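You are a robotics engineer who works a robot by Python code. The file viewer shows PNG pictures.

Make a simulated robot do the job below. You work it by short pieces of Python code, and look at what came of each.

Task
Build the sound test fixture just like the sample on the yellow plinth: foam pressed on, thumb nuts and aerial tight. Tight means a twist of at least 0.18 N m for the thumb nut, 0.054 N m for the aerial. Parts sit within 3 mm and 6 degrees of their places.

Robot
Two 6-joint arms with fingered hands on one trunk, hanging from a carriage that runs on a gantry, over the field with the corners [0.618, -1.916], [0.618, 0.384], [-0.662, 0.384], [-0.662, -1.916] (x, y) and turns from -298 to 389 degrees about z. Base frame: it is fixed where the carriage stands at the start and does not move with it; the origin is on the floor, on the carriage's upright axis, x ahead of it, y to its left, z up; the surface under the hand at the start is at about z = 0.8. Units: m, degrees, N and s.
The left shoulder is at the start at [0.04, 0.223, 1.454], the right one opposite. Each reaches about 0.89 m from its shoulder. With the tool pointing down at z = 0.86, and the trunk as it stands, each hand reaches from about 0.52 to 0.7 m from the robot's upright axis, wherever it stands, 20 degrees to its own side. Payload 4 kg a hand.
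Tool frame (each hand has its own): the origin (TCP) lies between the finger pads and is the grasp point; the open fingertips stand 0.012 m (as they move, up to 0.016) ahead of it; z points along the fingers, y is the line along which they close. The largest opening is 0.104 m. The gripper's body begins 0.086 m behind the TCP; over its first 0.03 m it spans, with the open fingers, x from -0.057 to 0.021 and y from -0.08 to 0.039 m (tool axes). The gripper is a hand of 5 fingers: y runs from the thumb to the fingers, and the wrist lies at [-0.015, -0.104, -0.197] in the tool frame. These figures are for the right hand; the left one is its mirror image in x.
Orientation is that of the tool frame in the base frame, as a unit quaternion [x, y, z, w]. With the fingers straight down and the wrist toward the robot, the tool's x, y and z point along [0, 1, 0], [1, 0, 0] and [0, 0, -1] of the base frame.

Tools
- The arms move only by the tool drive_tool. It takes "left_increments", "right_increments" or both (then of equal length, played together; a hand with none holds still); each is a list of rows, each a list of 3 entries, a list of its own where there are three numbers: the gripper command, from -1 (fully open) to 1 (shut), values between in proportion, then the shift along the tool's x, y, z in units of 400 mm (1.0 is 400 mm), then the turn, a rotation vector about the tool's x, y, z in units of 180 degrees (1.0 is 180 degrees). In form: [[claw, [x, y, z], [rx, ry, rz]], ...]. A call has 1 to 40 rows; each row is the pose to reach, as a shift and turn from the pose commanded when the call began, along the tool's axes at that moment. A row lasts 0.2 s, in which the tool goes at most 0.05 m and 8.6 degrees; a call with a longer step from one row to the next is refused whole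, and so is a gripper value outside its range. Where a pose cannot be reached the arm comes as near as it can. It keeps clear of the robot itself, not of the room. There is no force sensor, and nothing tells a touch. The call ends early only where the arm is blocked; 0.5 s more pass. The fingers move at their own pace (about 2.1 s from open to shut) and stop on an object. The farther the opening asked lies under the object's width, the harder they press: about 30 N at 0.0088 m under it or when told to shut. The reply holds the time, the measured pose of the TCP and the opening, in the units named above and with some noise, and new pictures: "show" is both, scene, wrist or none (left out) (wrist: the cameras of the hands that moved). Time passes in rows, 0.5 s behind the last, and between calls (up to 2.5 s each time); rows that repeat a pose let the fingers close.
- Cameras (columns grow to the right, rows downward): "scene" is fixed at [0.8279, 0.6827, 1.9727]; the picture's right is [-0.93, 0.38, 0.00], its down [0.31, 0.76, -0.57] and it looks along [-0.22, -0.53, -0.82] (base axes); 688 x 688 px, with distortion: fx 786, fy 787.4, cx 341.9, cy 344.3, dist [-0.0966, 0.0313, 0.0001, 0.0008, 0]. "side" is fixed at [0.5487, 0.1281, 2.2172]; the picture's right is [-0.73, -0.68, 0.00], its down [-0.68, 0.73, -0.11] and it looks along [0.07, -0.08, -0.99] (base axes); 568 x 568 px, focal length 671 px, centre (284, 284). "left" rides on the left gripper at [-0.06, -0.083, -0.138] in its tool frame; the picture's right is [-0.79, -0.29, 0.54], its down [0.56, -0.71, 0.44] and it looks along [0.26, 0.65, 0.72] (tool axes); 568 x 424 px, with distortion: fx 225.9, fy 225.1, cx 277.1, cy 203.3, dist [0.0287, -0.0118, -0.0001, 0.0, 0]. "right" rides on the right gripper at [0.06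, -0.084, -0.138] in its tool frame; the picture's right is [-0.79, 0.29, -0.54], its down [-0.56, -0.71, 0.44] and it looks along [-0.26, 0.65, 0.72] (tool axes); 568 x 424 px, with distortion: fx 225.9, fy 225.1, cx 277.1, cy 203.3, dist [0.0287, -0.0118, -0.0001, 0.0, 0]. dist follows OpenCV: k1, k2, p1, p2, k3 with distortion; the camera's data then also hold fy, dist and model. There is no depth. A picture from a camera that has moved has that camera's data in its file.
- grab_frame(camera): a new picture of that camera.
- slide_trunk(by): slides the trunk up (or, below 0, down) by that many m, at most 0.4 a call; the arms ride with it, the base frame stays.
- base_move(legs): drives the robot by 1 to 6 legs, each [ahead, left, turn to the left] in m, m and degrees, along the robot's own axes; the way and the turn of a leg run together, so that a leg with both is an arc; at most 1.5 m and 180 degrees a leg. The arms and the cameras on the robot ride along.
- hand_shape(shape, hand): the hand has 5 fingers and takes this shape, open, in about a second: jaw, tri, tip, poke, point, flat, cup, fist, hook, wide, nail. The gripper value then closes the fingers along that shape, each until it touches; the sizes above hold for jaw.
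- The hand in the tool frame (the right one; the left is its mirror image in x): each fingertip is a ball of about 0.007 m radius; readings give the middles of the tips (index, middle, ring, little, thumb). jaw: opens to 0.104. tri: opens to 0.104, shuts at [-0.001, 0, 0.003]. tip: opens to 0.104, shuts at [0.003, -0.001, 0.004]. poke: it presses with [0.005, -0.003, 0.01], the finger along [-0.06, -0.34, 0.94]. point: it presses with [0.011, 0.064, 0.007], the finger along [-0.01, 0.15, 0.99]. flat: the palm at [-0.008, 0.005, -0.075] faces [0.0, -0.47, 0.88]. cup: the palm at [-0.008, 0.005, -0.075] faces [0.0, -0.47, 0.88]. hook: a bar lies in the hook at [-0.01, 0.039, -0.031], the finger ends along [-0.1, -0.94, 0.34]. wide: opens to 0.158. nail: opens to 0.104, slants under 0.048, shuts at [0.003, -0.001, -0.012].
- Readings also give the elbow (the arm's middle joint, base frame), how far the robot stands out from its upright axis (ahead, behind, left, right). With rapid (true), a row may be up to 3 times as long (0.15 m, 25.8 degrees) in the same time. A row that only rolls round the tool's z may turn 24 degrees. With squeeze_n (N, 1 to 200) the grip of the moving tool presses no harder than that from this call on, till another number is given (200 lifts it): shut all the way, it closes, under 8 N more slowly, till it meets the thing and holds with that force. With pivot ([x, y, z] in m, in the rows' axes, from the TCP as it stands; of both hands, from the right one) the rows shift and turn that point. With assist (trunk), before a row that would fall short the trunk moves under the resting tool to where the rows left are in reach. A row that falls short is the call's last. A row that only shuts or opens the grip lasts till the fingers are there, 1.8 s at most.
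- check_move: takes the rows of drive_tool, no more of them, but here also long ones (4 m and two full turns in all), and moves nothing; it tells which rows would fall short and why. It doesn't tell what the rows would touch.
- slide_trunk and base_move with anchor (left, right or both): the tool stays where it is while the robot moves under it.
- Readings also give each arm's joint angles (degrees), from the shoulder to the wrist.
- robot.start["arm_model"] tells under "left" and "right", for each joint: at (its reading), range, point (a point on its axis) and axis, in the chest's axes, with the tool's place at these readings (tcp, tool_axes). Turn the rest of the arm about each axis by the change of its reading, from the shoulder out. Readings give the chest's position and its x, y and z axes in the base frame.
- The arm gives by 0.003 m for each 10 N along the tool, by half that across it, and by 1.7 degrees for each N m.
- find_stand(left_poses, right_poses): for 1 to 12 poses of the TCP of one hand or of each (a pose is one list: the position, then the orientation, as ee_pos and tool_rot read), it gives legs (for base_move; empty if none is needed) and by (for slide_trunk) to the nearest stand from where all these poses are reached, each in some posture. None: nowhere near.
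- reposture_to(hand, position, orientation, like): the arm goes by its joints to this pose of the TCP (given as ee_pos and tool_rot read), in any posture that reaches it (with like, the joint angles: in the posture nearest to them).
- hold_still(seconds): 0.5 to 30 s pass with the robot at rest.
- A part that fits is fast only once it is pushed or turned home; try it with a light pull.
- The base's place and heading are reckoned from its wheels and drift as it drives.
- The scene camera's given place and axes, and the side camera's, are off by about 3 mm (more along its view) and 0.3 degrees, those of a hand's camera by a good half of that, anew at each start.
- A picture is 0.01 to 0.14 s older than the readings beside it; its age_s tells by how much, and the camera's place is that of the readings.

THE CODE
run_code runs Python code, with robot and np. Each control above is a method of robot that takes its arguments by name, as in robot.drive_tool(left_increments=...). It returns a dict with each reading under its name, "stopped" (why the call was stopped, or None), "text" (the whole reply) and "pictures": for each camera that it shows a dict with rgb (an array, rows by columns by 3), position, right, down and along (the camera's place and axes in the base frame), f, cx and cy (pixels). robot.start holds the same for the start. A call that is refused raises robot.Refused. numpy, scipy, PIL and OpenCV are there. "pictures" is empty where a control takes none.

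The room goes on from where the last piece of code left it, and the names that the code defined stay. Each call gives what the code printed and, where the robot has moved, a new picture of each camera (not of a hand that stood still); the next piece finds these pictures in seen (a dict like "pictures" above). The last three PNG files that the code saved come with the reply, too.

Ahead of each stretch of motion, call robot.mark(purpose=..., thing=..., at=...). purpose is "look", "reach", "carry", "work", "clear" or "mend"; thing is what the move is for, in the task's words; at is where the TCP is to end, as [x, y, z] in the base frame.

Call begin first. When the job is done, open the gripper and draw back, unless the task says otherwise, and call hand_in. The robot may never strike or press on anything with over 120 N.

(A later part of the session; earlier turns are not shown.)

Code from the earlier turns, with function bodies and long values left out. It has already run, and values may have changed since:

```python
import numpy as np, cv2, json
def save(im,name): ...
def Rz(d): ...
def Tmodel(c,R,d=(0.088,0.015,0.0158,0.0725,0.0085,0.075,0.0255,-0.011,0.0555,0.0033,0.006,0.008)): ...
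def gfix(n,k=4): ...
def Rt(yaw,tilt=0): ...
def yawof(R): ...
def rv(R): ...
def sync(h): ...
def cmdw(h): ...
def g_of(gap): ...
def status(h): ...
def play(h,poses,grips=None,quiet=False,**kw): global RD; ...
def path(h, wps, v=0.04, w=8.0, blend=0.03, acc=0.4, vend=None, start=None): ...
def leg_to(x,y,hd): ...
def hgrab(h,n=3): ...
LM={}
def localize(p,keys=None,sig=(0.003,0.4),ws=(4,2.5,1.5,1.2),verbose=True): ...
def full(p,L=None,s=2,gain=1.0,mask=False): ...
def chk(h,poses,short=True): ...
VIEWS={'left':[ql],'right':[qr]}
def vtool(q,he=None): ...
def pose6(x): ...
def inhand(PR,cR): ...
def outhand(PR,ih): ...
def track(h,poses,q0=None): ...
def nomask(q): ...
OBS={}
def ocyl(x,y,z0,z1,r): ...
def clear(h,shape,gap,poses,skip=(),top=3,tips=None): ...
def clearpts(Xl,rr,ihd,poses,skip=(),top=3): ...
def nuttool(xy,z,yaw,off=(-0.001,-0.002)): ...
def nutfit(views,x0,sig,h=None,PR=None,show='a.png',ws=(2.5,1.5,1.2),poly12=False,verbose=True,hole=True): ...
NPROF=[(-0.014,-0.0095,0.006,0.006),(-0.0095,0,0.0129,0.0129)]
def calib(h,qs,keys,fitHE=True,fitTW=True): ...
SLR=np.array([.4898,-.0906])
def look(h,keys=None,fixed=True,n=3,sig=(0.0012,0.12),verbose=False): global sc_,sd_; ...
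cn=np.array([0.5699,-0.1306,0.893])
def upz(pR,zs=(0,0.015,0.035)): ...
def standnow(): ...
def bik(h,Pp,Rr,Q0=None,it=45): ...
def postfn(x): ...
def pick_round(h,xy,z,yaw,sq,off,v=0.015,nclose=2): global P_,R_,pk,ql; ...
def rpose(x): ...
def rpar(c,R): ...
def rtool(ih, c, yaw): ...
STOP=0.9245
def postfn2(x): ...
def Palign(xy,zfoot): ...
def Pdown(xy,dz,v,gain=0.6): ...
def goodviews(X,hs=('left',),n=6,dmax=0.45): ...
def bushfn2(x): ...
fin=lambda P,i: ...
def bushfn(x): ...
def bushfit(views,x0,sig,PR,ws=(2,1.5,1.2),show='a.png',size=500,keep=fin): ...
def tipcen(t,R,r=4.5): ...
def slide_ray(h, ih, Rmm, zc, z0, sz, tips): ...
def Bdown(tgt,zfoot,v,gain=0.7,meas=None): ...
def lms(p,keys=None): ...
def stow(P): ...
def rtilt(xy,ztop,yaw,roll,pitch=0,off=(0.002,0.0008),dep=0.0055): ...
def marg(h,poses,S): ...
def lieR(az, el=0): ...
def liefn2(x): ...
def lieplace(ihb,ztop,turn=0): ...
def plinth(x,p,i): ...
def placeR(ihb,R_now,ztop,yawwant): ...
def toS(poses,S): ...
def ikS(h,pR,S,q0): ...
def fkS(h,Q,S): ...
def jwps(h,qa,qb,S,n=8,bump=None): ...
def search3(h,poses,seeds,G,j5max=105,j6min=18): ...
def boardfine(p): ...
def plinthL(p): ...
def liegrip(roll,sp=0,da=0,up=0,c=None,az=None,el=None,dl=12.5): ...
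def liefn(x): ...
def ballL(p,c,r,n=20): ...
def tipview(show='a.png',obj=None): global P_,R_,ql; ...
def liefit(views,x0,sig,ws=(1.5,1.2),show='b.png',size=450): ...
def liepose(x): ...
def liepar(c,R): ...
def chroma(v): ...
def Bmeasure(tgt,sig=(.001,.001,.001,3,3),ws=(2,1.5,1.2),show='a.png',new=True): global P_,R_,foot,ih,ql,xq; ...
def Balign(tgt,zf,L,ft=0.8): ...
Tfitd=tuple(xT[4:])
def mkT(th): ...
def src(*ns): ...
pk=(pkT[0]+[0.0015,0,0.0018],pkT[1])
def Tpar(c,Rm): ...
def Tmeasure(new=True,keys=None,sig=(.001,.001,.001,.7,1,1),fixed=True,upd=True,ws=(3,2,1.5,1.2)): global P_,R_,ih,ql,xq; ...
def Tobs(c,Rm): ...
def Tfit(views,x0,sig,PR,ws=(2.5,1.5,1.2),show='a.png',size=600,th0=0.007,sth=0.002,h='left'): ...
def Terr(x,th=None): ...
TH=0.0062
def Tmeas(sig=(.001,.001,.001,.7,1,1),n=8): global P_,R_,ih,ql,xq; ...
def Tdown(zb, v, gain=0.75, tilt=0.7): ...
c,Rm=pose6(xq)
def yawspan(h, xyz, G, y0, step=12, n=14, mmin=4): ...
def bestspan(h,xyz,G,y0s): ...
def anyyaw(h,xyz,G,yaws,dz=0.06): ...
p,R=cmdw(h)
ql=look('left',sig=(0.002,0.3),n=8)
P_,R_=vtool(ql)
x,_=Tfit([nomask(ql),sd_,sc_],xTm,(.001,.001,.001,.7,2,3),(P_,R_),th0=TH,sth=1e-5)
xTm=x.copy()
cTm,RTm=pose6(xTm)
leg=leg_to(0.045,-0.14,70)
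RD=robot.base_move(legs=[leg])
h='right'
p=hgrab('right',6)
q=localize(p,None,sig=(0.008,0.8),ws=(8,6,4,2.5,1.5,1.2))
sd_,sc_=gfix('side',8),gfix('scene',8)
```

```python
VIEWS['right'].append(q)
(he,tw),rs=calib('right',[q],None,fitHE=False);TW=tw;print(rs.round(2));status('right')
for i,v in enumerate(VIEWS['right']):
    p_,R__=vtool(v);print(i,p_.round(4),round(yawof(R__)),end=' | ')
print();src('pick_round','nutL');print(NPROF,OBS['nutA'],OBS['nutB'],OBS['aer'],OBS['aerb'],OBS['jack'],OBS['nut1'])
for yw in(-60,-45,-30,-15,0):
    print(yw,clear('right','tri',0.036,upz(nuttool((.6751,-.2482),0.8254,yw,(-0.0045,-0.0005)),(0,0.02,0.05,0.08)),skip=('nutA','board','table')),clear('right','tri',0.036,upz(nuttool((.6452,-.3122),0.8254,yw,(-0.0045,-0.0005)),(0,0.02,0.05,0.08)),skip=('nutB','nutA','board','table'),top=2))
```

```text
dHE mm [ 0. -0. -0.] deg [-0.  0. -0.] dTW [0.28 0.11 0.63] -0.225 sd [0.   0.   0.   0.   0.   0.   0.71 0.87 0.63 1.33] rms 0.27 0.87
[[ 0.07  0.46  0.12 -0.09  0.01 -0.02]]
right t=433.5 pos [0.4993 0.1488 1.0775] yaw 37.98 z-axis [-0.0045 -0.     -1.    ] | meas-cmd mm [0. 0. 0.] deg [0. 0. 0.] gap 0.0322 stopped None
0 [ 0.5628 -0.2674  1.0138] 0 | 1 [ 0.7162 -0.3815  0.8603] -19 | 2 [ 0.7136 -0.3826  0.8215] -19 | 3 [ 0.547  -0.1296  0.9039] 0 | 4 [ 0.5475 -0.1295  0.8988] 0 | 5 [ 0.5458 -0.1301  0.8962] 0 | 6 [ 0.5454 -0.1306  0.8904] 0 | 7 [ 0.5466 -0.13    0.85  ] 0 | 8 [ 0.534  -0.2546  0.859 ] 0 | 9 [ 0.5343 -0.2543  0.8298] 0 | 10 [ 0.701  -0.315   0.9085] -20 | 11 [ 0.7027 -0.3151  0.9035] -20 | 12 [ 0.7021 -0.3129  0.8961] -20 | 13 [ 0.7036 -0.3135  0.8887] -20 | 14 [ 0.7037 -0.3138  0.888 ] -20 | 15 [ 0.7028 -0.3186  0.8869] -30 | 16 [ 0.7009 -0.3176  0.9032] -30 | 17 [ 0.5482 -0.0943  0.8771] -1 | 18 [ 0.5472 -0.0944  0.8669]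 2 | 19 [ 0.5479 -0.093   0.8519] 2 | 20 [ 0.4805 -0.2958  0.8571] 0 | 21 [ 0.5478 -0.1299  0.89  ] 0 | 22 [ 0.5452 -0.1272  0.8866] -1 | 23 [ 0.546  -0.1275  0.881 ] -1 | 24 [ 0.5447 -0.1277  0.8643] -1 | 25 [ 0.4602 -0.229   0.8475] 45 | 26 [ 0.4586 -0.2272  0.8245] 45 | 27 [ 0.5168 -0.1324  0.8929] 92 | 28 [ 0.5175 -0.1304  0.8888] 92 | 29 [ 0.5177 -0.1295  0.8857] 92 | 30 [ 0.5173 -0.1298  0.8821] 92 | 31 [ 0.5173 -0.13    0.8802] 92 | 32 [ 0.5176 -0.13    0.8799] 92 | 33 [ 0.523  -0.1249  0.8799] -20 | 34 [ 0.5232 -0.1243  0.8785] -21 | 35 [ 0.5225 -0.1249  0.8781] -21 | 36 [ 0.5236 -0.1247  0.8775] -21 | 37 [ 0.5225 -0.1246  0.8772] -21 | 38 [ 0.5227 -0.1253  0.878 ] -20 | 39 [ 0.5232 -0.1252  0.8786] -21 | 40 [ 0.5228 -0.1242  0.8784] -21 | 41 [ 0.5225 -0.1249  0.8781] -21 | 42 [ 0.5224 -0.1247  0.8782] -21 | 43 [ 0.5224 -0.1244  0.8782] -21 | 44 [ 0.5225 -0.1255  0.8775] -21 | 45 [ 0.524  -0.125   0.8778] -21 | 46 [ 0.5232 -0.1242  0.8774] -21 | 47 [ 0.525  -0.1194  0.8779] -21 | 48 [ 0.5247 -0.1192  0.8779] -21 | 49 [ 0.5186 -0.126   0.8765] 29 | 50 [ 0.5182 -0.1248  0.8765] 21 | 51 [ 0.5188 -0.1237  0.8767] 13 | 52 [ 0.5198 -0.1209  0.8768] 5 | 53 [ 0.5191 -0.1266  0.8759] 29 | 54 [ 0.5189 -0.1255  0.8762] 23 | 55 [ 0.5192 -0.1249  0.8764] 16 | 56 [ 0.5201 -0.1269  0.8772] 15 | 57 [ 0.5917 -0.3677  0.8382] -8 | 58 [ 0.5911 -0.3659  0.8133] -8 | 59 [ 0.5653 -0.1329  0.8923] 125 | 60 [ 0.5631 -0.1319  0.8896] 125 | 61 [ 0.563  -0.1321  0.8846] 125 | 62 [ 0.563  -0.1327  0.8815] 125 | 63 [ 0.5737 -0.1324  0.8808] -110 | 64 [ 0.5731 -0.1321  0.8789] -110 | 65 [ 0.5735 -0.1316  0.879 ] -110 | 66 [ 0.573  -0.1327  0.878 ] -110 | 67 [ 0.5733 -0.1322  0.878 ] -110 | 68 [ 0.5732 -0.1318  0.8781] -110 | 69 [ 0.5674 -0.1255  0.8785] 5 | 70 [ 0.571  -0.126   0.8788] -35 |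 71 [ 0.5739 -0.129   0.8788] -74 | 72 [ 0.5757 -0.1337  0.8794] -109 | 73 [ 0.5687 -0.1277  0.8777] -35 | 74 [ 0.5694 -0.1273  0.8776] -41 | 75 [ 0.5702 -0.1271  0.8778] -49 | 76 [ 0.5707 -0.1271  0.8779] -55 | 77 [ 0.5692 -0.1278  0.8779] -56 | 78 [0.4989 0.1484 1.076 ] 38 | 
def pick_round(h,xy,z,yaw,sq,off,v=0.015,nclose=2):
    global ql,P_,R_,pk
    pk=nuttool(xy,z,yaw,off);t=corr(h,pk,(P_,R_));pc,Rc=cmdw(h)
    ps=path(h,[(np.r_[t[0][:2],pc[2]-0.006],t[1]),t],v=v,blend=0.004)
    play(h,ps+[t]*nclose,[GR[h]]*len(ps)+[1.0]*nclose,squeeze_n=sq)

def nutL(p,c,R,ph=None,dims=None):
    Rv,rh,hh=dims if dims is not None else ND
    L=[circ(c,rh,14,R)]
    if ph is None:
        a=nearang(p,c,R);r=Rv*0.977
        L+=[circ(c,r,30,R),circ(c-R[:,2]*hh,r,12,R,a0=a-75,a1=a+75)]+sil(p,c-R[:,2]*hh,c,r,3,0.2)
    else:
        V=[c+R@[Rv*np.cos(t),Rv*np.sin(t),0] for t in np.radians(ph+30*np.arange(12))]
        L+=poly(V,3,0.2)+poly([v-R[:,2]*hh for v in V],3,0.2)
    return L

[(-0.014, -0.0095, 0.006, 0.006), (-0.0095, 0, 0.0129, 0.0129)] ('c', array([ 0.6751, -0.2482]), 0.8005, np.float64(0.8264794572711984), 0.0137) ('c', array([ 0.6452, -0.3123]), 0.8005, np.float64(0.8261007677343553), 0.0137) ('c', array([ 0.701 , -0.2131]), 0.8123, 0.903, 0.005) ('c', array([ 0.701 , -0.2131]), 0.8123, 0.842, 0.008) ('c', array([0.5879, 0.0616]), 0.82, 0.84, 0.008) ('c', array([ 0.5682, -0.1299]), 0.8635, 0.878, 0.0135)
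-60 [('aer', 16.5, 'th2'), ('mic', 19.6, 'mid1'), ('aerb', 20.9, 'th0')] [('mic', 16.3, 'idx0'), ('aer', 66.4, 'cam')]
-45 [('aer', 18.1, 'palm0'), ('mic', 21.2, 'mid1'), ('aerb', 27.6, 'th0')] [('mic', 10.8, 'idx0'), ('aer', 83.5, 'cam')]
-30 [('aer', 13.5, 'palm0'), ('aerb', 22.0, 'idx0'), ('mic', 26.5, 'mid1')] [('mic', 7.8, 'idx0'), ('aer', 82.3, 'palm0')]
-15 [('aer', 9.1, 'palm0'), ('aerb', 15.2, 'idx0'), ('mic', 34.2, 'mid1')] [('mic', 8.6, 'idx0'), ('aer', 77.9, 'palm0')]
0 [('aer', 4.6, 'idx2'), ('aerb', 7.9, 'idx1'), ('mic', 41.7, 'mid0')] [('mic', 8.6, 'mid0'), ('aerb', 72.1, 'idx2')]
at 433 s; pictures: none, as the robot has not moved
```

```python
print(OBS['mic']);m_=OBS['mic'];OBS['mic']=ocyl(m_[1][0],m_[1][1],0.81,0.823,0.014)
h='right';OFFN=(-0.0045,-0.0005);nA=(0.6751,-0.2482);nB=(0.6452,-0.3122)
hv=nuttool(nA,0.848,-45,OFFN)
ps=path(h,[(np.array([0.615,-0.20,0.99]),Rt(-25)),(hv[0]+[-0.008,-0.008,0.06],hv[1]),hv],v=0.032,w=7,blend=0.04,acc=0.25)
print(len(ps),clear(h,'tri',0.036,ps,top=4));Q,m=track(h,ps);print(m.round(0),Q[-1].round(0));t=chk(h,ps);print(t[:60])
assert t.startswith('every') and clear(h,'tri',0.036,ps,top=1)[0][1]>8
play(h,ps,[g_of(0.036)]*len(ps))
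qr=look(h,sig=(0.002,0.3),n=6,verbose=True);P_,R_=vtool(qr)
print(((P_-cmdw(h)[0])*1000).round(2),rv(R_@cmdw(h)[1].T).round(2),np.array(RD['right_fingertips'])[[0,1,4]])
save(full(qr,lms(qr),s=2,gain=1.3),'b.png')
x=nutfit([nomask(qr)],np.r_[nA,0.8262,0,0,0],[.001,.001,.0002,1e-3,.1,.1],h,(P_,R_))
```

```text
('c', array([ 0.701, -0.315]), 0.8123, 0.822, 0.0125)
21 [('nutA', 13.4, 'mid0'), ('board', 24.7, 'idx0'), ('aerb', 27.7, 'th0'), ('aer', 29.1, 'th2')]
[15. 16. 19. 21. 21. 20. 20. 21. 21. 21. 17. 12.  8.  6.  9. 14. 19. 26. 27. 25. 23.] [-31.  34.   0.  72.   1. -62. 128.]
every row is in reach
right fingertips at the last pose, as 
right t=438.2 pos [ 0.6778 -0.2447  0.848 ] yaw -45.04 z-axis [-0.0018 -0.0008 -1.    ] | meas-cmd mm [-0.87  0.64 -0.01] deg [-0.04  0.11 -0.04] gap 0.0354 stopped None
loc dpos mm [-0.04  1.05 -1.25] deg [-0.055  0.202 -0.001] n 89 med 0.06
[-1.18  1.37 -1.5 ] [-0.18  0.36 -0.18] [[ 0.0081  0.0255  0.0038]
 [-0.0106  0.0243  0.0036]
 [-0.0002 -0.0262  0.0029]]
fit [ 0.6752 -0.2484  0.8262  0.      0.0081  0.0004] sd [0.0001 0.0002 0.0002 0.001  0.0997 0.0998] ['48/49 0.17']
at 438 s; pictures: scene, right, side, b.png, a.png
```

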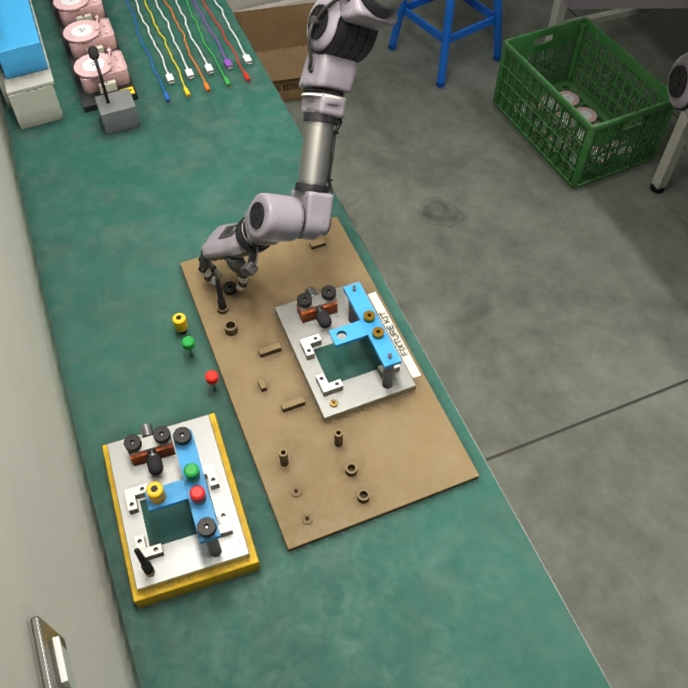

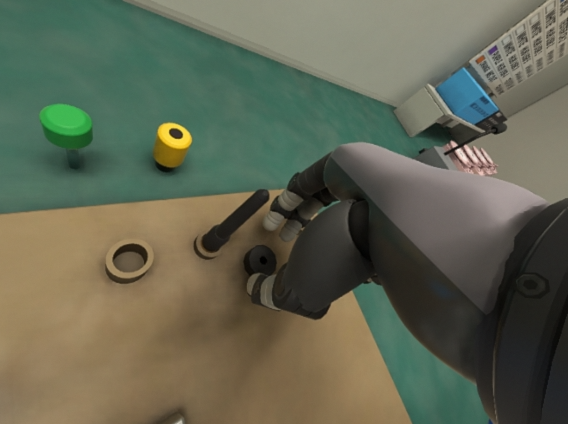

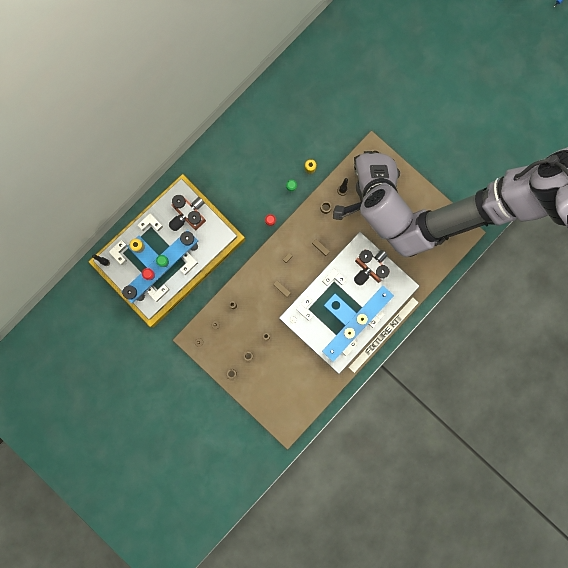

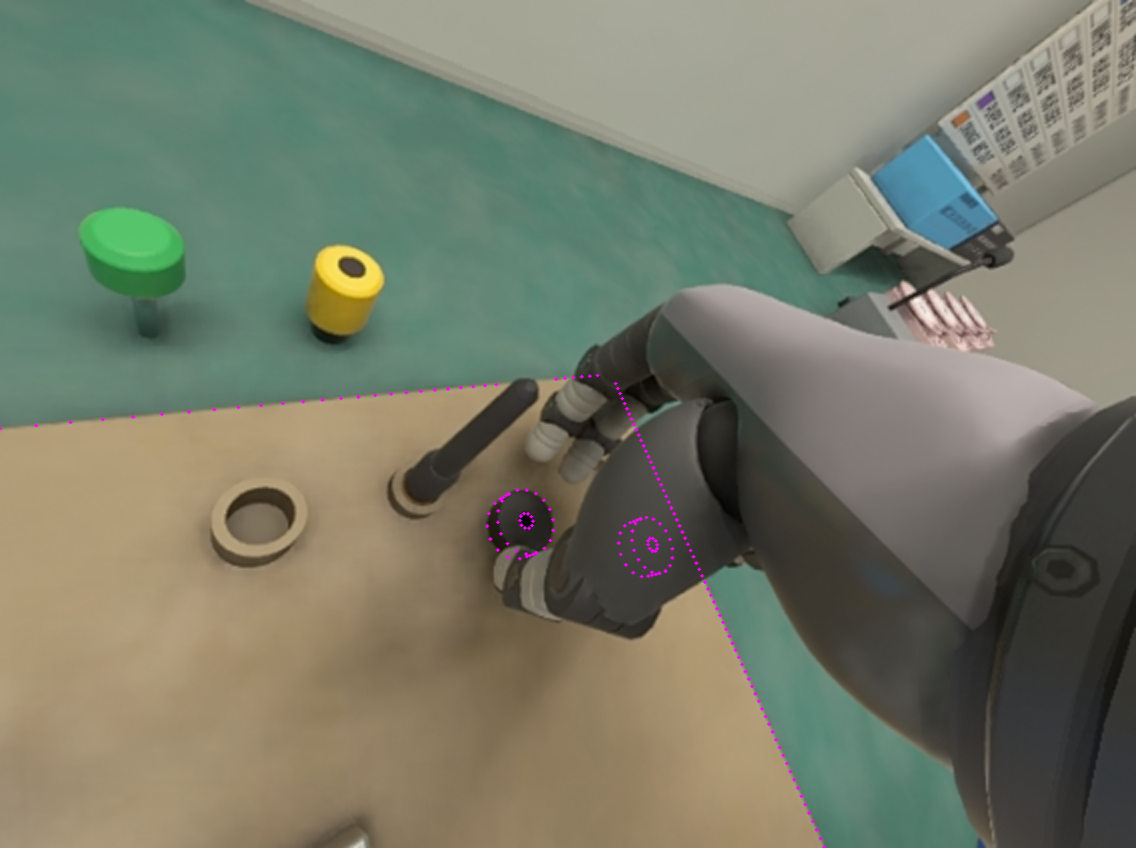

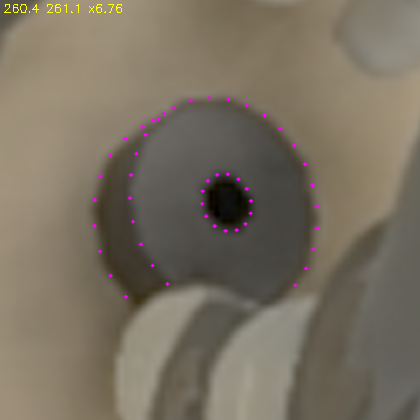

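```python
P_=P_+[0,0,0.0003]
pick_round(h,nA,0.8248,-45,12,OFFN,v=0.01)
qr=look(h,keys=['board','plate','nutB'],sig=(0.0012,0.15),n=6,verbose=True);P_,R_=vtool(qr)
print(((P_-pk[0])*1000).round(2),np.array(RD['right_fingertips'])[[0,1,4]])
x=nutfit([nomask(qr),sc_],np.r_[nA,0.8262,0,0,0],[.002,.002,.0003,1e-3,1,1],h,(P_,R_),show='a.png')
ih=inhand((P_,R_),pose6(x));print(ih[0]*1000,ih[1][:,2])
```

```text
right t=440.8 pos [ 0.6781 -0.2461  0.8257] yaw -45.15 z-axis [ 0.0085  0.0057 -0.9999] | meas-cmd mm [-1.75  0.61 -0.31] deg [ 0.15 -0.12 -0.33] gap 0.0187 stopped None
loc dpos mm [-0.42 -0.   -0.23] deg [0.036 0.181 0.049] n 52 med 0.06
[-0.14 -1.1  -1.02] [[ 0.0065  0.0125  0.0042]
 [-0.0097  0.0162  0.0038]
 [ 0.0004 -0.0198  0.0028]]
fit [ 0.6751 -0.2492  0.8263  0.     -0.0816  0.3683] sd [0.0001 0.0003 0.0003 0.001  0.7924 0.8969] ['32/37 0.26', '27/30 0.22']
[-4.3408 -0.4368 -2.5018] [ 0.0124  0.0069 -0.9999]
at 441 s; pictures: scene, right, side, a.png
```

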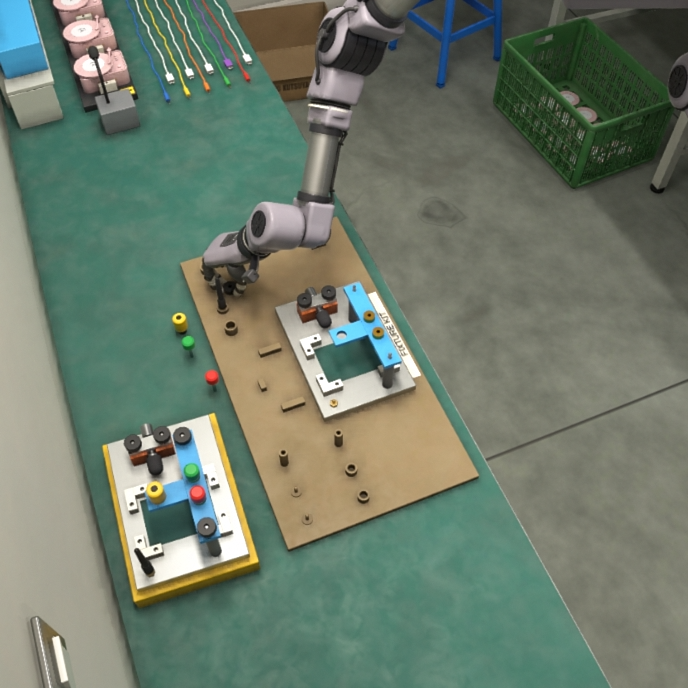

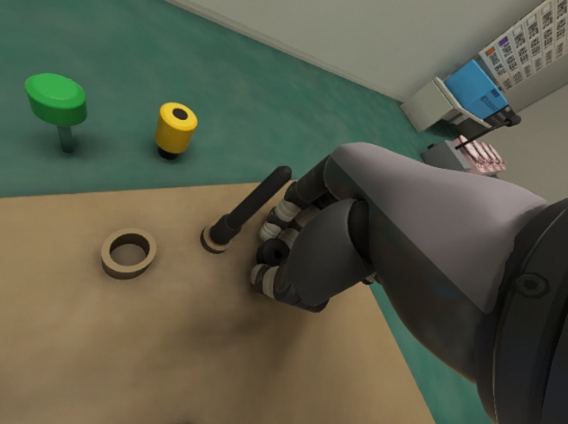

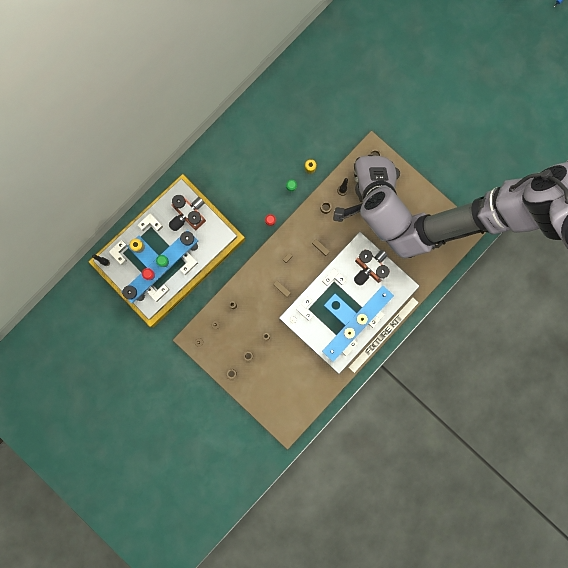

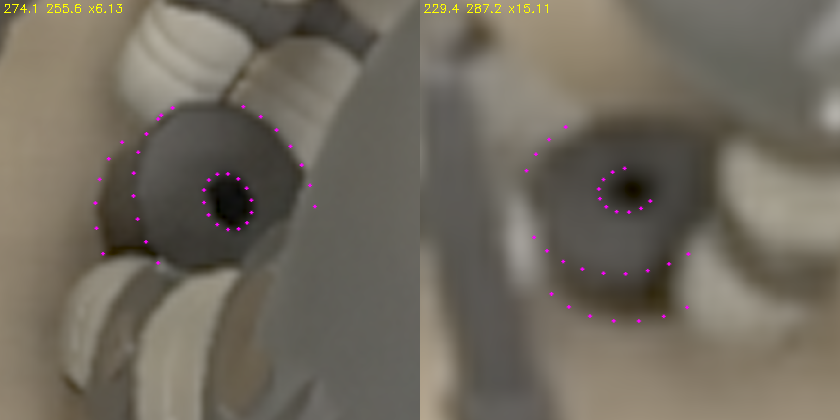

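```python
LM.pop('nutA');OBS.pop('nutA')
ih=(np.array([-0.0043,-0.0004,-0.002]),np.diag([1.,-1,-1]))
def nut_at(xy,ztop,yaw): R=Rt(yaw);return np.r_[xy[:2],ztop]-R@ih[0],R
hv=nut_at(SLR,0.9445,140);pc,Rc=cmdw(h)
robot.mark(purpose='carry',thing='thumb nut',at=[float(a) for a in nut_at(SLR,0.930,140)[0]])
ps=path(h,[(pc+[-0.003,-0.002,0.03],Rc),(pc+[-0.035,0.0,0.11],Rt(-35)),(np.array([0.57,-0.17,0.975]),Rt(45)),(hv[0]+[0.005,-0.005,0.02],Rt(128)),hv],v=0.025,w=8,blend=0.02,acc=0.3)
print(len(ps),clear(h,'tri',0.024,ps[1:],top=4),clearpts([[0,0,-0.007]],0.015,ih,ps[2:]));Q,m=track(h,ps);print(m.round(0),Q[-1].round(0));t=chk(h,ps);print(t[:60])
assert t.startswith('every') and clear(h,'tri',0.024,ps[2:],top=1)[0][1]>8
play(h,ps)
qr=look(h,sig=(0.002,0.3),n=6,verbose=True);P_,R_=vtool(qr)
print(((P_-cmdw(h)[0])*1000).round(2),rv(R_@cmdw(h)[1].T).round(2),np.array(RD['right_fingertips'])[[0,1,4]])
save(full(qr,lms(qr),s=2,gain=1.3),'b.png')
c,Rm=outhand((P_,R_),ih)
x=nutfit([nomask(qr)],np.r_[c,0,0,0],[.002,.002,.001,1e-3,2,2],h,(P_,R_));print((x[:3]-c)*1000,(x[:2]-SLR[:2])*1000)
```

```text
29 [('studLR', 13.1, 'mid0'), ('T1', 19.6, 'mid0'), ('board', 24.7, 'mid0'), ('aerb', 28.1, 'th0')] [('studLR', -3.0), ('T1', 10.6), ('postR', 18.1)]
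[  21.   24.   27.   24.   18.   12.    9.    7.    4.    2.   -2.  -28.  -61. -517. -490. -519. -480. -518. -471. -515. -389. -236. -119. -186. -175. -178.
 -185. -189. -191.] [ -66.  100.    0.  125. -164.    0.  172.]
right hand would fall short: row 12, 13, 14, 15, 16, 17, 18,
Traceback (most recent call last):
  File "code222", line 9, in <module>
    assert t.startswith('every') and clear(h,'tri',0.024,ps[2:],top=1)[0][1]>8
           ^^^^^^^^^^^^^^^^^^^^^^^^^^^^^^^^^^^^^^^^^^^^^^^^^^^^^^^^^^^^^^^^^^^
AssertionError
at 441 s; pictures: scene, side
```

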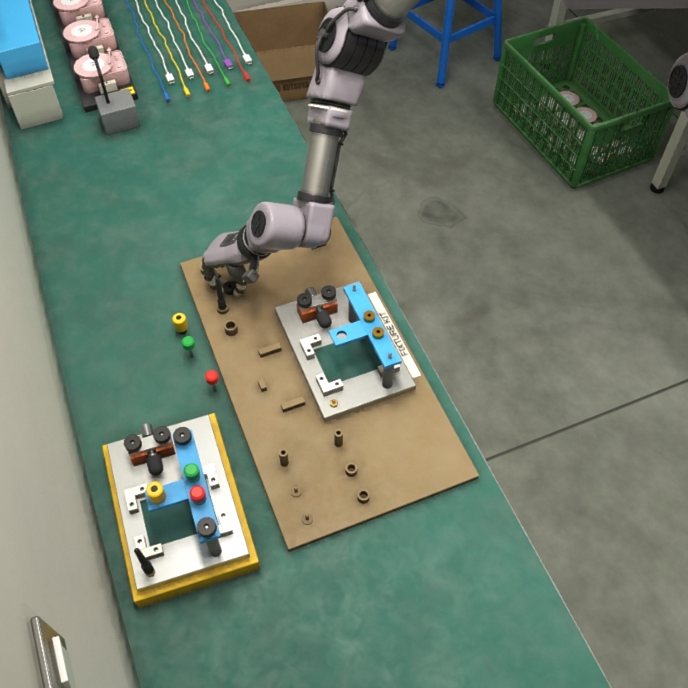

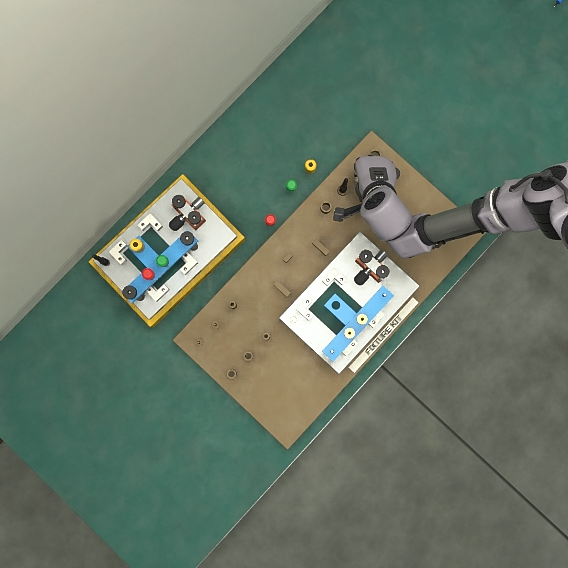

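```python
S=standnow();print(S)
yaws=np.arange(-60,181,20);print(yaws)
for p_ in([0.66,-0.25,0.90],[0.64,-0.23,0.93],[0.61,-0.2,0.95],[0.58,-0.17,0.955],[0.55,-0.14,0.955],[0.52,-0.11,0.955],[0.49,-0.09,0.955],[0.49,-0.09,0.925],[0.6,-0.12,0.955],[0.56,-0.07,0.955]):
    r,m=yawspan('right',p_,S[None],-60,step=10,n=24,mmin=2);print(p_,anyyaw('right',p_,S[None],yaws,dz=0)[0].round(0),r.round(0))
```

```text
[ 0.0438 -0.1329 71.3019  1.5108]
[-60 -40 -20   0  20  40  60  80 100 120 140 160 180]
[0.66, -0.25, 0.9] [  28.   22.   16.   11.    8. -165.    6.   16.    9. -302.   10.   10.   12.] [[-109.   21.]]
[0.64, -0.23, 0.93] [ 24.  18.  12.   6.   1. -44. -67.   3.  11.  14.  20.  20.  22.] [[-89.  11.]]
[0.61, -0.2, 0.95] [  22.   19.   12.    5.  -11.  -98. -307. -298.   -7.    8. -245.   21.   28.] [[11. 11.]]
[0.58, -0.17, 0.955] [  15.   24.   17.   10.    3.  -31. -271.  -44. -293.    5.   10.   19.   26.] [[-89.  21.]]
[0.55, -0.14, 0.955] [  10.   22.   23.   16.    9.    3.  -14.  -44.   -1. -138.   11.   20.   28.] [[-79.  41.]]
[0.52, -0.11, 0.955] [  7.  19.  25.  21.  15.   9.   5. -12.  -2.   6.  14.  23.  32.] [[-69.  61.]]
[0.49, -0.09, 0.955] [ 6. 17. 17. 20. 18. 13.  9.  7.  6.  8. 16. 25. 34.] [[-59.  81.]]
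[0.49, -0.09, 0.925] [11. 16. 16. 19. 21. 16. 14. 12. 12. 16. 23. 31. 35.] [[-69. 221.]]
[0.6, -0.12, 0.955] [ 11.  23.  28.  20.  13.   7.   3. -26. -40.  14.  24.  30.  30.] [[-79.  51.]]
[0.56, -0.07, 0.955] [ 6. 18. 29. 29. 23. 17. 14.  6.  4. 18. 28. 35. 30.] [[-59.  71.]]
at 441 s; pictures: none, as the robot has not moved
```

```python
def sweep(h,xyz,S,y0,y1,ym=0,off=OFFN,step=5):
    Rb=Rz(-S[2]);out={}
    def one(y,q):
        p,R=nuttool(xyz[:2],xyz[2],y,off);Q,m=bik(h,(Rb@(p-np.array(S)[[0,1,3]]))[None],(Rb@R)[None],q);return Q[0],m[0]
    q0,m0=one(ym,None);out[ym]=(q0,m0)
    for rng in(np.arange(ym+step,y1+1,step),np.arange(ym-step,y0-1,-step)):
        q=q0
        for y in rng:
            q,m=one(y,q)
            if m<3:break
            out[y]=(q,m)
    ys=sorted(out);Q=np.array([out[y][0] for y in ys]);M=np.array([out[y][1] for y in ys])
    return np.array(ys),Q,M
for z in(1.51,1.49,1.47,1.45,1.43):
    for nm,p_ in(('SR',[.4898,-.0906,.927]),('SL',[.4897,.0592,.927]),('J',[.588,.062,.86])):
        ys,Q,M=sweep('right',p_,np.r_[S[:3],z],-100,240,ym=0 if nm!='SL' else 60)
        print(z,nm,ys[0],ys[-1],'min|q6|',np.abs(Q[:,5]).min().round(),'q1min',Q[:,0].min().round(),'q2min',Q[:,1].min().round(),'q4',Q[:,3].max().round(),'max rate',(np.abs(np.diff(Q,axis=0))/5).max(0).round(1))
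ys,Q,M=sweep('right',[.4898,-.0906,.927],S,-100,240)
print(np.c_[ys,Q.round(0),M.round(0)][::4])
```

```text
1.51 SR -70 220 min|q6| 17.0 q1min -54.0 q2min 6.0 q4 112.0 max rate [0.4 0.6 0.  0.2 1.9 1.  2. ]
1.51 SL -70 200 min|q6| 42.0 q1min -27.0 q2min -3.0 q4 108.0 max rate [0.4 0.4 0.  0.3 1.1 0.8 1.3]
1.51 J -95 175 min|q6| 30.0 q1min -16.0 q2min 8.0 q4 83.0 max rate [0.7 0.3 0.  1.1 1.5 0.8 1.8]
1.49 SR -65 220 min|q6| 14.0 q1min -58.0 q2min 7.0 q4 115.0 max rate [0.4 0.7 0.  0.2 2.1 1.  2.2]
1.49 SL -60 195 min|q6| 44.0 q1min -29.0 q2min -3.0 q4 112.0 max rate [0.4 0.4 0.  0.3 1.1 0.8 1.2]
1.49 J -100 200 min|q6| 33.0 q1min -18.0 q2min 9.0 q4 87.0 max rate [0.5 0.3 0.  0.6 1.4 0.8 1.7]
1.47 SR -60 100 min|q6| 10.0 q1min -63.0 q2min 7.0 q4 118.0 max rate [0.3 0.6 0.  0.1 1.9 0.7 2.1]
1.47 SL -55 195 min|q6| 46.0 q1min -30.0 q2min -3.0 q4 115.0 max rate [0.4 0.5 0.  0.3 1.1 0.9 1.2]
1.47 J -100 220 min|q6| 35.0 q1min -20.0 q2min 9.0 q4 92.0 max rate [0.5 0.3 0.  0.5 1.4 0.8 1.7]
1.45 SR -55 60 min|q6| 28.0 q1min -62.0 q2min 8.0 q4 122.0 max rate [0.4 0.6 0.  0.2 0.5 0.8 0.9]
1.45 SL -50 190 min|q6| 47.0 q1min -31.0 q2min -3.0 q4 119.0 max rate [0.4 0.5 0.  0.3 1.1 0.9 1.3]
1.45 J -100 220 min|q6| 37.0 q1min -21.0 q2min 10.0 q4 96.0 max rate [0.4 0.3 0.  0.4 1.3 0.8 1.6]
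1.43 SR -45 50 min|q6| 38.0 q1min -63.0 q2min 9.0 q4 126.0 max rate [0.4 0.8 0.  0.2 0.3 0.8 0.8]
1.43 SL -45 190 min|q6| 46.0 q1min -33.0 q2min -3.0 q4 123.0 max rate [0.4 0.6 0.  0.3 1.1 1.  1.3]
1.43 J -80 200 min|q6| 38.0 q1min -23.0 q2min 10.0 q4 100.0 max rate [0.4 0.4 0.  0.4 1.3 0.9 1.6]
[[ -70.  -20.   10.    0.  100.  -13. -110.  141.    5.]
 [ -50.  -25.    7.    0.  103.  -24.  -99.  124.   16.]
 [ -30.  -31.    6.    0.  105.  -31.  -85.  110.   16.]
 [ -10.  -37.    8.    0.  107.  -33.  -71.   97.   18.]
 [  10.  -42.   11.    0.  108.  -32.  -56.   86.   21.]
 [  30.  -47.   17.    0.  108.  -29.  -42.   75.   19.]
 [  50.  -51.   24.    0.  108.  -21.  -28.   61.   15.]
 [  70.  -53.   31.    0.  108.   -2.  -19.   34.   13.]
 [  90.  -54.   40.    0.  111.   32.  -17.   -5.   12.]
 [ 110.  -53.   51.    0.  111.   69.  -20.  -45.   13.]
 [ 130.  -48.   56.    0.  108.   90.  -32.  -75.   18.]
 [ 150.  -41.   55.    0.  105.   91.  -51.  -92.   25.]
 [ 170.  -33.   50.    0.  102.   85.  -70. -104.   33.]
 [ 190.  -26.   44.    0.  101.   75.  -88. -117.   27.]
 [ 210.  -21.   37.    0.  100.   62. -103. -132.   12.]]
at 441 s; pictures: none, as the robot has not moved
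```

```python
hv=nut_at(SLR,0.9445,40);pc,Rc=cmdw(h)
robot.mark(purpose='carry',thing='thumb nut',at=[float(a) for a in nut_at(SLR,0.930,40)[0]])
ps=path(h,[(pc+[-0.003,-0.002,0.03],Rc),(pc+[-0.04,0.005,0.10],Rt(-42)),(np.array([0.56,-0.155,0.968]),Rt(-8)),(hv[0]+[0.006,-0.006,0.018],Rt(32)),hv],v=0.025,w=7,blend=0.02,acc=0.3)
print(len(ps),clear(h,'tri',0.024,ps[1:],top=4),clearpts([[0,0,-0.007]],0.015,ih,ps[2:-3]));Q,m=track(h,ps);print(m.round(0),Q[-1].round(0));t=chk(h,ps);print(t[:60])
assert t.startswith('every') and clear(h,'tri',0.024,ps[2:],top=1)[0][1]>8 and m.min()>5
play(h,ps)
qr=look(h,sig=(0.002,0.3),n=6,verbose=True);P_,R_=vtool(qr)
print(((P_-cmdw(h)[0])*1000).round(2),rv(R_@cmdw(h)[1].T).round(2),np.array(RD['right_fingertips'])[[0,1,4]])
save(full(qr,lms(qr),s=2,gain=1.3),'b.png')
c,Rm=outhand((P_,R_),ih)
x=nutfit([nomask(qr)],np.r_[c,0,0,0],[.002,.002,.001,1e-3,2,2],h,(P_,R_));print((x[:3]-c)*1000,(x[:2]-SLR[:2])*1000)
```

```text
19 [('studLR', 13.0, 'mid0'), ('T1', 19.6, 'idx0'), ('board', 24.3, 'mid0'), ('aerb', 28.0, 'th0')] [('studLR', 19.0), ('T1', 29.2), ('aer', 30.4)]
[21. 24. 27. 25. 21. 17. 16. 15. 14. 14. 14. 14. 14. 13. 13. 14. 14. 15. 15.] [-51.  22.   0. 112. -25. -37.  69.]
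every row is in reach
right fingertips at the last pose, as 
right t=445.1 pos [ 0.4867 -0.0857  0.9423] yaw 40.03 z-axis [-0.0053 -0.0019 -1.    ] | meas-cmd mm [-0.68  1.36 -0.21] deg [-0.11  0.3   0.03] gap 0.0163 stopped None
loc dpos mm [-0.73 -0.73 -1.44] deg [-0.011 -0.112 -0.051] n 530 med 0.18
[-1.4  -0.46 -1.54] [-0.16  0.12  0.02] [[ 0.0075  0.0123  0.0036]
 [-0.0099  0.0149  0.0035]
 [ 0.0004 -0.0198  0.0028]]
fit [ 0.4891 -0.0913  0.9429  0.      0.1647  0.8889] sd [0.0006 0.0002 0.0009 0.001  1.6061 1.5031] ['26/35 0.36']
[ 0.6818 -0.1977 -0.0456] [-0.708  -0.6513]
at 445 s; pictures: scene, right, side, b.png, a.png
```

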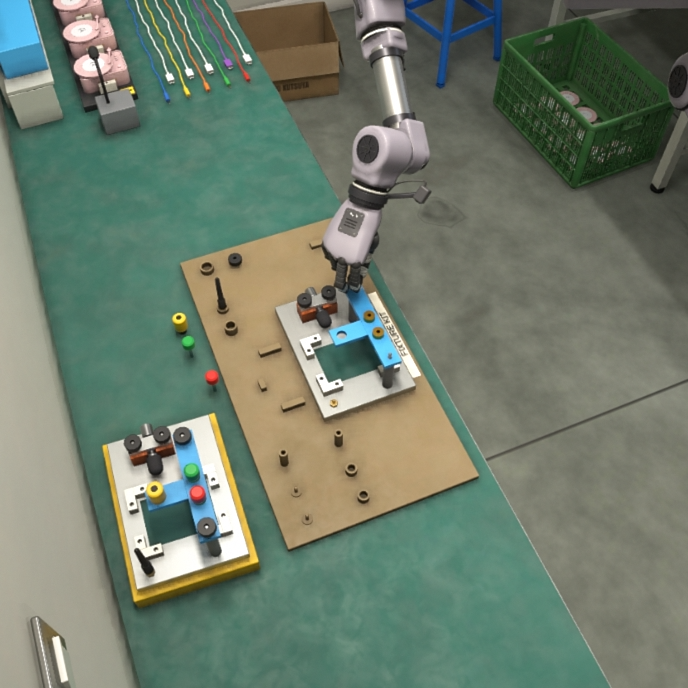

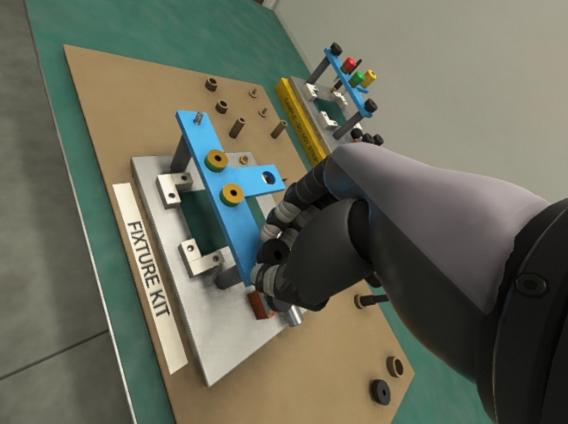

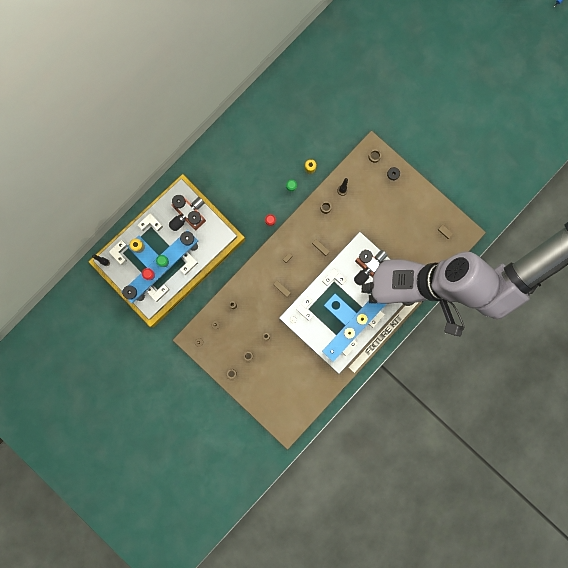

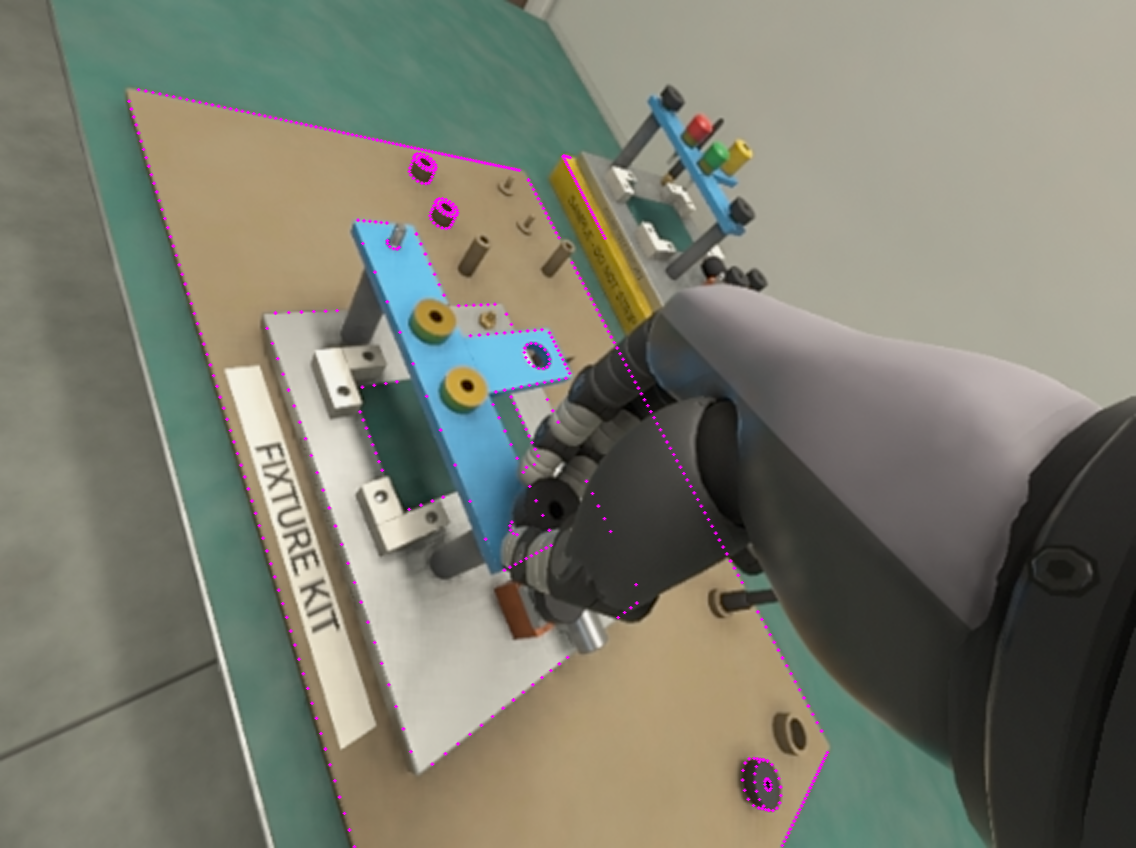

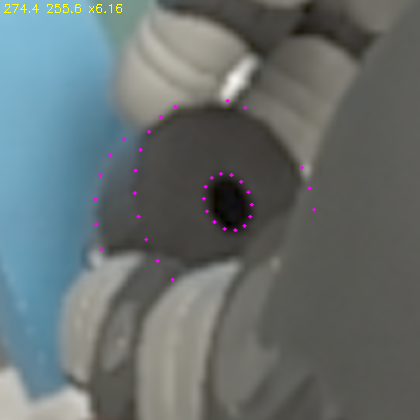

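```python
for keys in(['plate','board'],['plate'],['T'],['T','plate'],None):
    q=localize(dict(qr),keys,sig=(0.002,0.25),ws=(1.5,1.2),verbose=True);p_,R__=vtool(q);c=p_+R__@ih[0];print(keys,((c-np.r_[SLR[:2],STOP+0.014])*1000).round(2))
q=localize(dict(qr),['plate','board','h_b1','h_b2','nutB'],sig=(0.002,0.25),ws=(1.5,1.2))
x,_=Tfit([nomask(q),sd_,sc_],xTm,(.001,.001,.001,.7,2,3),(P_,R_),th0=TH,sth=1e-3,h='right')
print(((x-xTm)[:3]*1000).round(2),(x-xTm)[3:])
```

```text
loc dpos mm [0.75 0.3  0.79] deg [-0.054  0.15   0.015] n 298 med 0.07
['plate', 'board'] [-1.   -0.26  4.98]
loc dpos mm [ 0.32 -0.23  0.52] deg [0.021 0.167 0.062] n 76 med 0.08
['plate'] [-1.47 -0.53  4.68]
loc dpos mm [ 0.98 -0.09  0.34] deg [0.078 0.343 0.014] n 81 med 0.12
['T'] [-1.23 -0.33  4.19]
loc dpos mm [ 0.54 -0.18  0.48] deg [0.01  0.216 0.056] n 157 med 0.12
['T', 'plate'] [-1.37 -0.51  4.55]
loc dpos mm [-0.01  0.   -0.01] deg [ 0.    -0.002 -0.   ] n 530 med 0.18
None [-1.4  -0.45  4.46]
loc dpos mm [0.68 0.24 0.67] deg [-0.043  0.141  0.012] n 414 med 0.11
fit [ 0.4897 -0.0157  0.9126 -0.0368 -0.1191  0.4754  0.0069] sd [0.     0.     0.0001 0.0363 0.0677 0.082  0.0001] ['192/210 0.13', '197/197 0.11', '190/221 0.19']
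[0.08 0.03 0.71] [-0.0639 -0.1001 -0.1875  0.0007]
at 445 s; pictures: a.png
```

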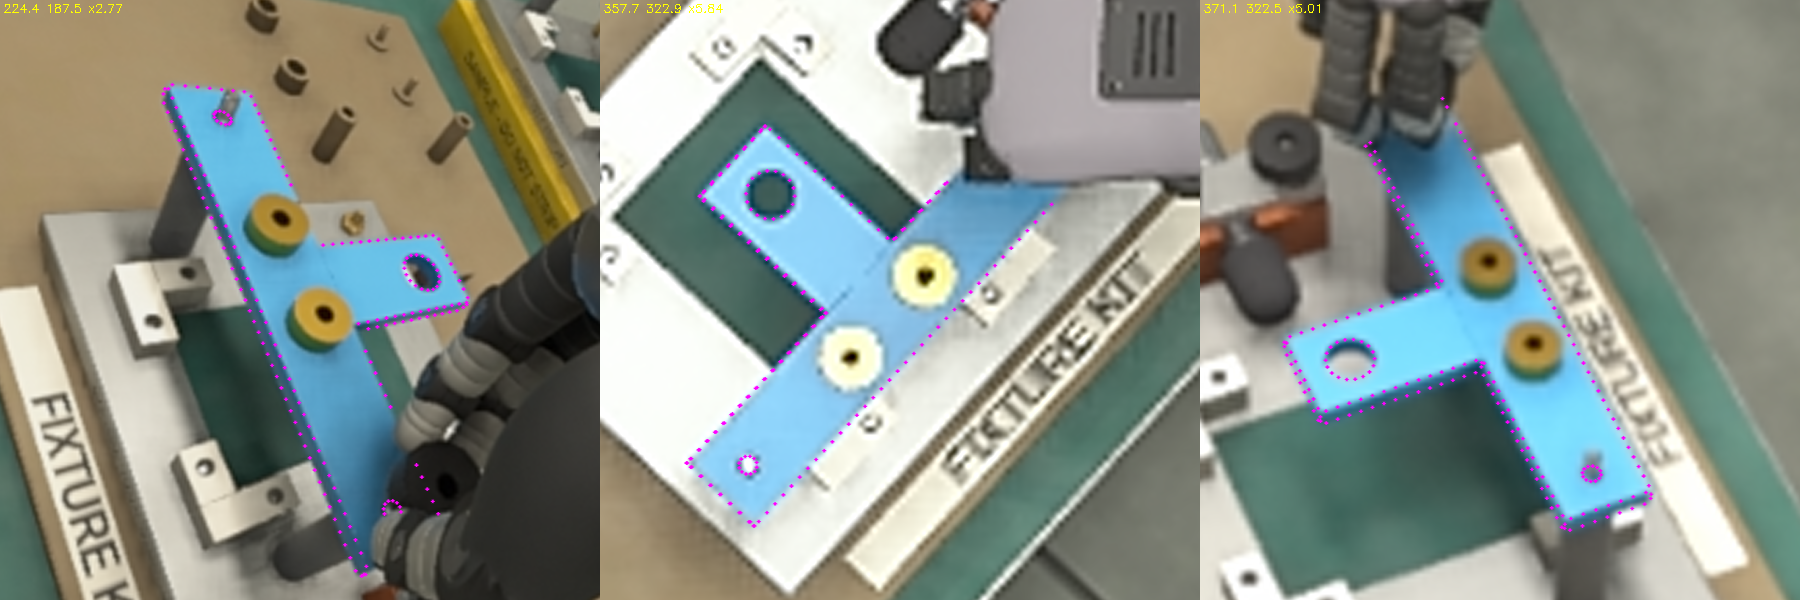

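```python
xTm=np.r_[0.48965,-0.0157,0.9125,0.0,-0.05,0.45,0.0066];Tobs(*pose6(xTm))
LM.pop('plinth')
def Nmeas(S_,n=6,fit=True,sig=(0.0015,0.2)):
    global qr,P_,R_,cn
    qr=look('right',sig=sig,n=n,fixed=False);P_,R_=vtool(qr);cn,Rm=outhand((P_,R_),ih);o=''
    if fit:
        x=nutfit([nomask(qr)],np.r_[cn,0,0,0],[.001,.001,.0001,1e-3,1,1],'right',(P_,R_),verbose=False);o='fit-pred %s'%((x[:3]-cn)*1000).round(2)
    print('nut-stud',((cn[:2]-S_[:2])*1000).round(2),'top %.4f'%cn[2],'bottom-studtop %.1f'%((cn[2]-0.014-STOP)*1000),'tilt',rv(R_@Rt(yawof(R_)).T).round(2),'pos-cmd',((P_-cmdw('right')[0])*1000).round(1),o,np.array(RD['right_fingertips'])[[0,1,4]][:,:2].ravel()*1000)
def Ndown(S_,ztop,v,gain=0.75):
    p,R=cmdw('right');d=np.r_[(S_[:2]-cn[:2])*gain,0];dz=cn[2]-ztop;z0=cn[2];s=(p+d+[0,0,-0.0004],R)
    play('right',[s]+path('right',[(p+d+[0,0,-dz],R)],v=v,start=s),quiet=True);Nmeas(S_);print('lag %.1f'%((dz-(z0-cn[2]))*1000))
Nmeas(SLR)
Ndown(SLR,STOP+0.014+0.0012,0.003)
```

```text
nut-stud [-1.12 -0.23] top 0.9434 bottom-studtop 4.9 tilt [-0.2   0.25 -0.  ] pos-cmd [-1.1 -0.2 -1.1] fit-pred [ 0.62 -0.21  0.  ] [  7.5  12.3  -9.9  14.9   0.4 -19.8]
nut-stud [-0.04 -0.5 ] top 0.9400 bottom-studtop 1.5 tilt [-0.13  0.34 -0.  ] pos-cmd [-0.9 -0.7 -0.8] fit-pred [ 0.48 -0.28 -0.  ] [  7.5  12.3  -9.9  14.9   0.4 -19.8]
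lag 0.3
at 446 s; pictures: scene, right, side, a.png
```

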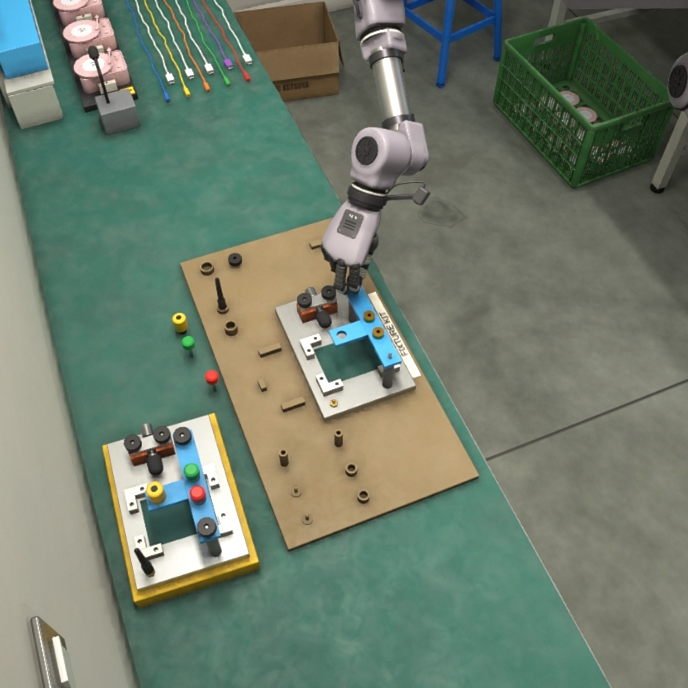

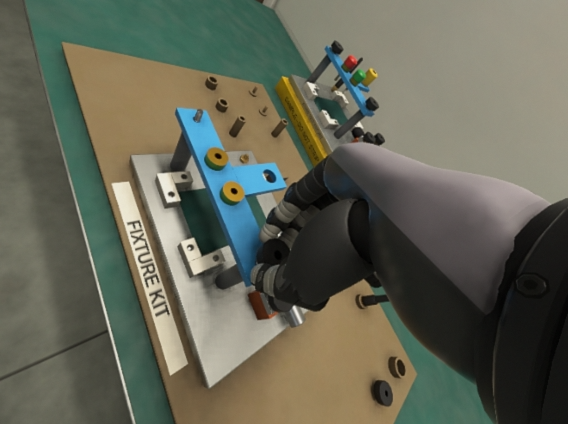

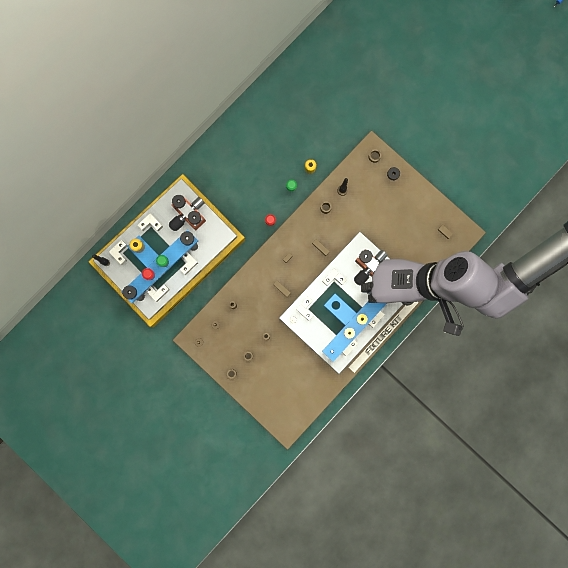

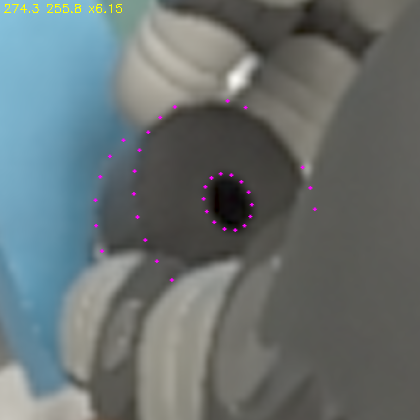

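```python
ih=(ih[0]+R_.T@np.array([0.0003,-0.0002,0]),ih[1]);cn=outhand((P_,R_),ih)[0]
Ndown(SLR,0.9350,0.002,gain=0.8)
```

```text
nut-stud [0.84 0.22] top 0.9343 bottom-studtop -4.2 tilt [-0.15  0.35 -0.  ] pos-cmd [-0.1 -0.3 -1.6] fit-pred [ 0.03 -0.14 -0.  ] [  7.5  12.3  -9.9  14.9   0.4 -19.8]
lag -0.7
at 448 s; pictures: scene, right, side, a.png
```

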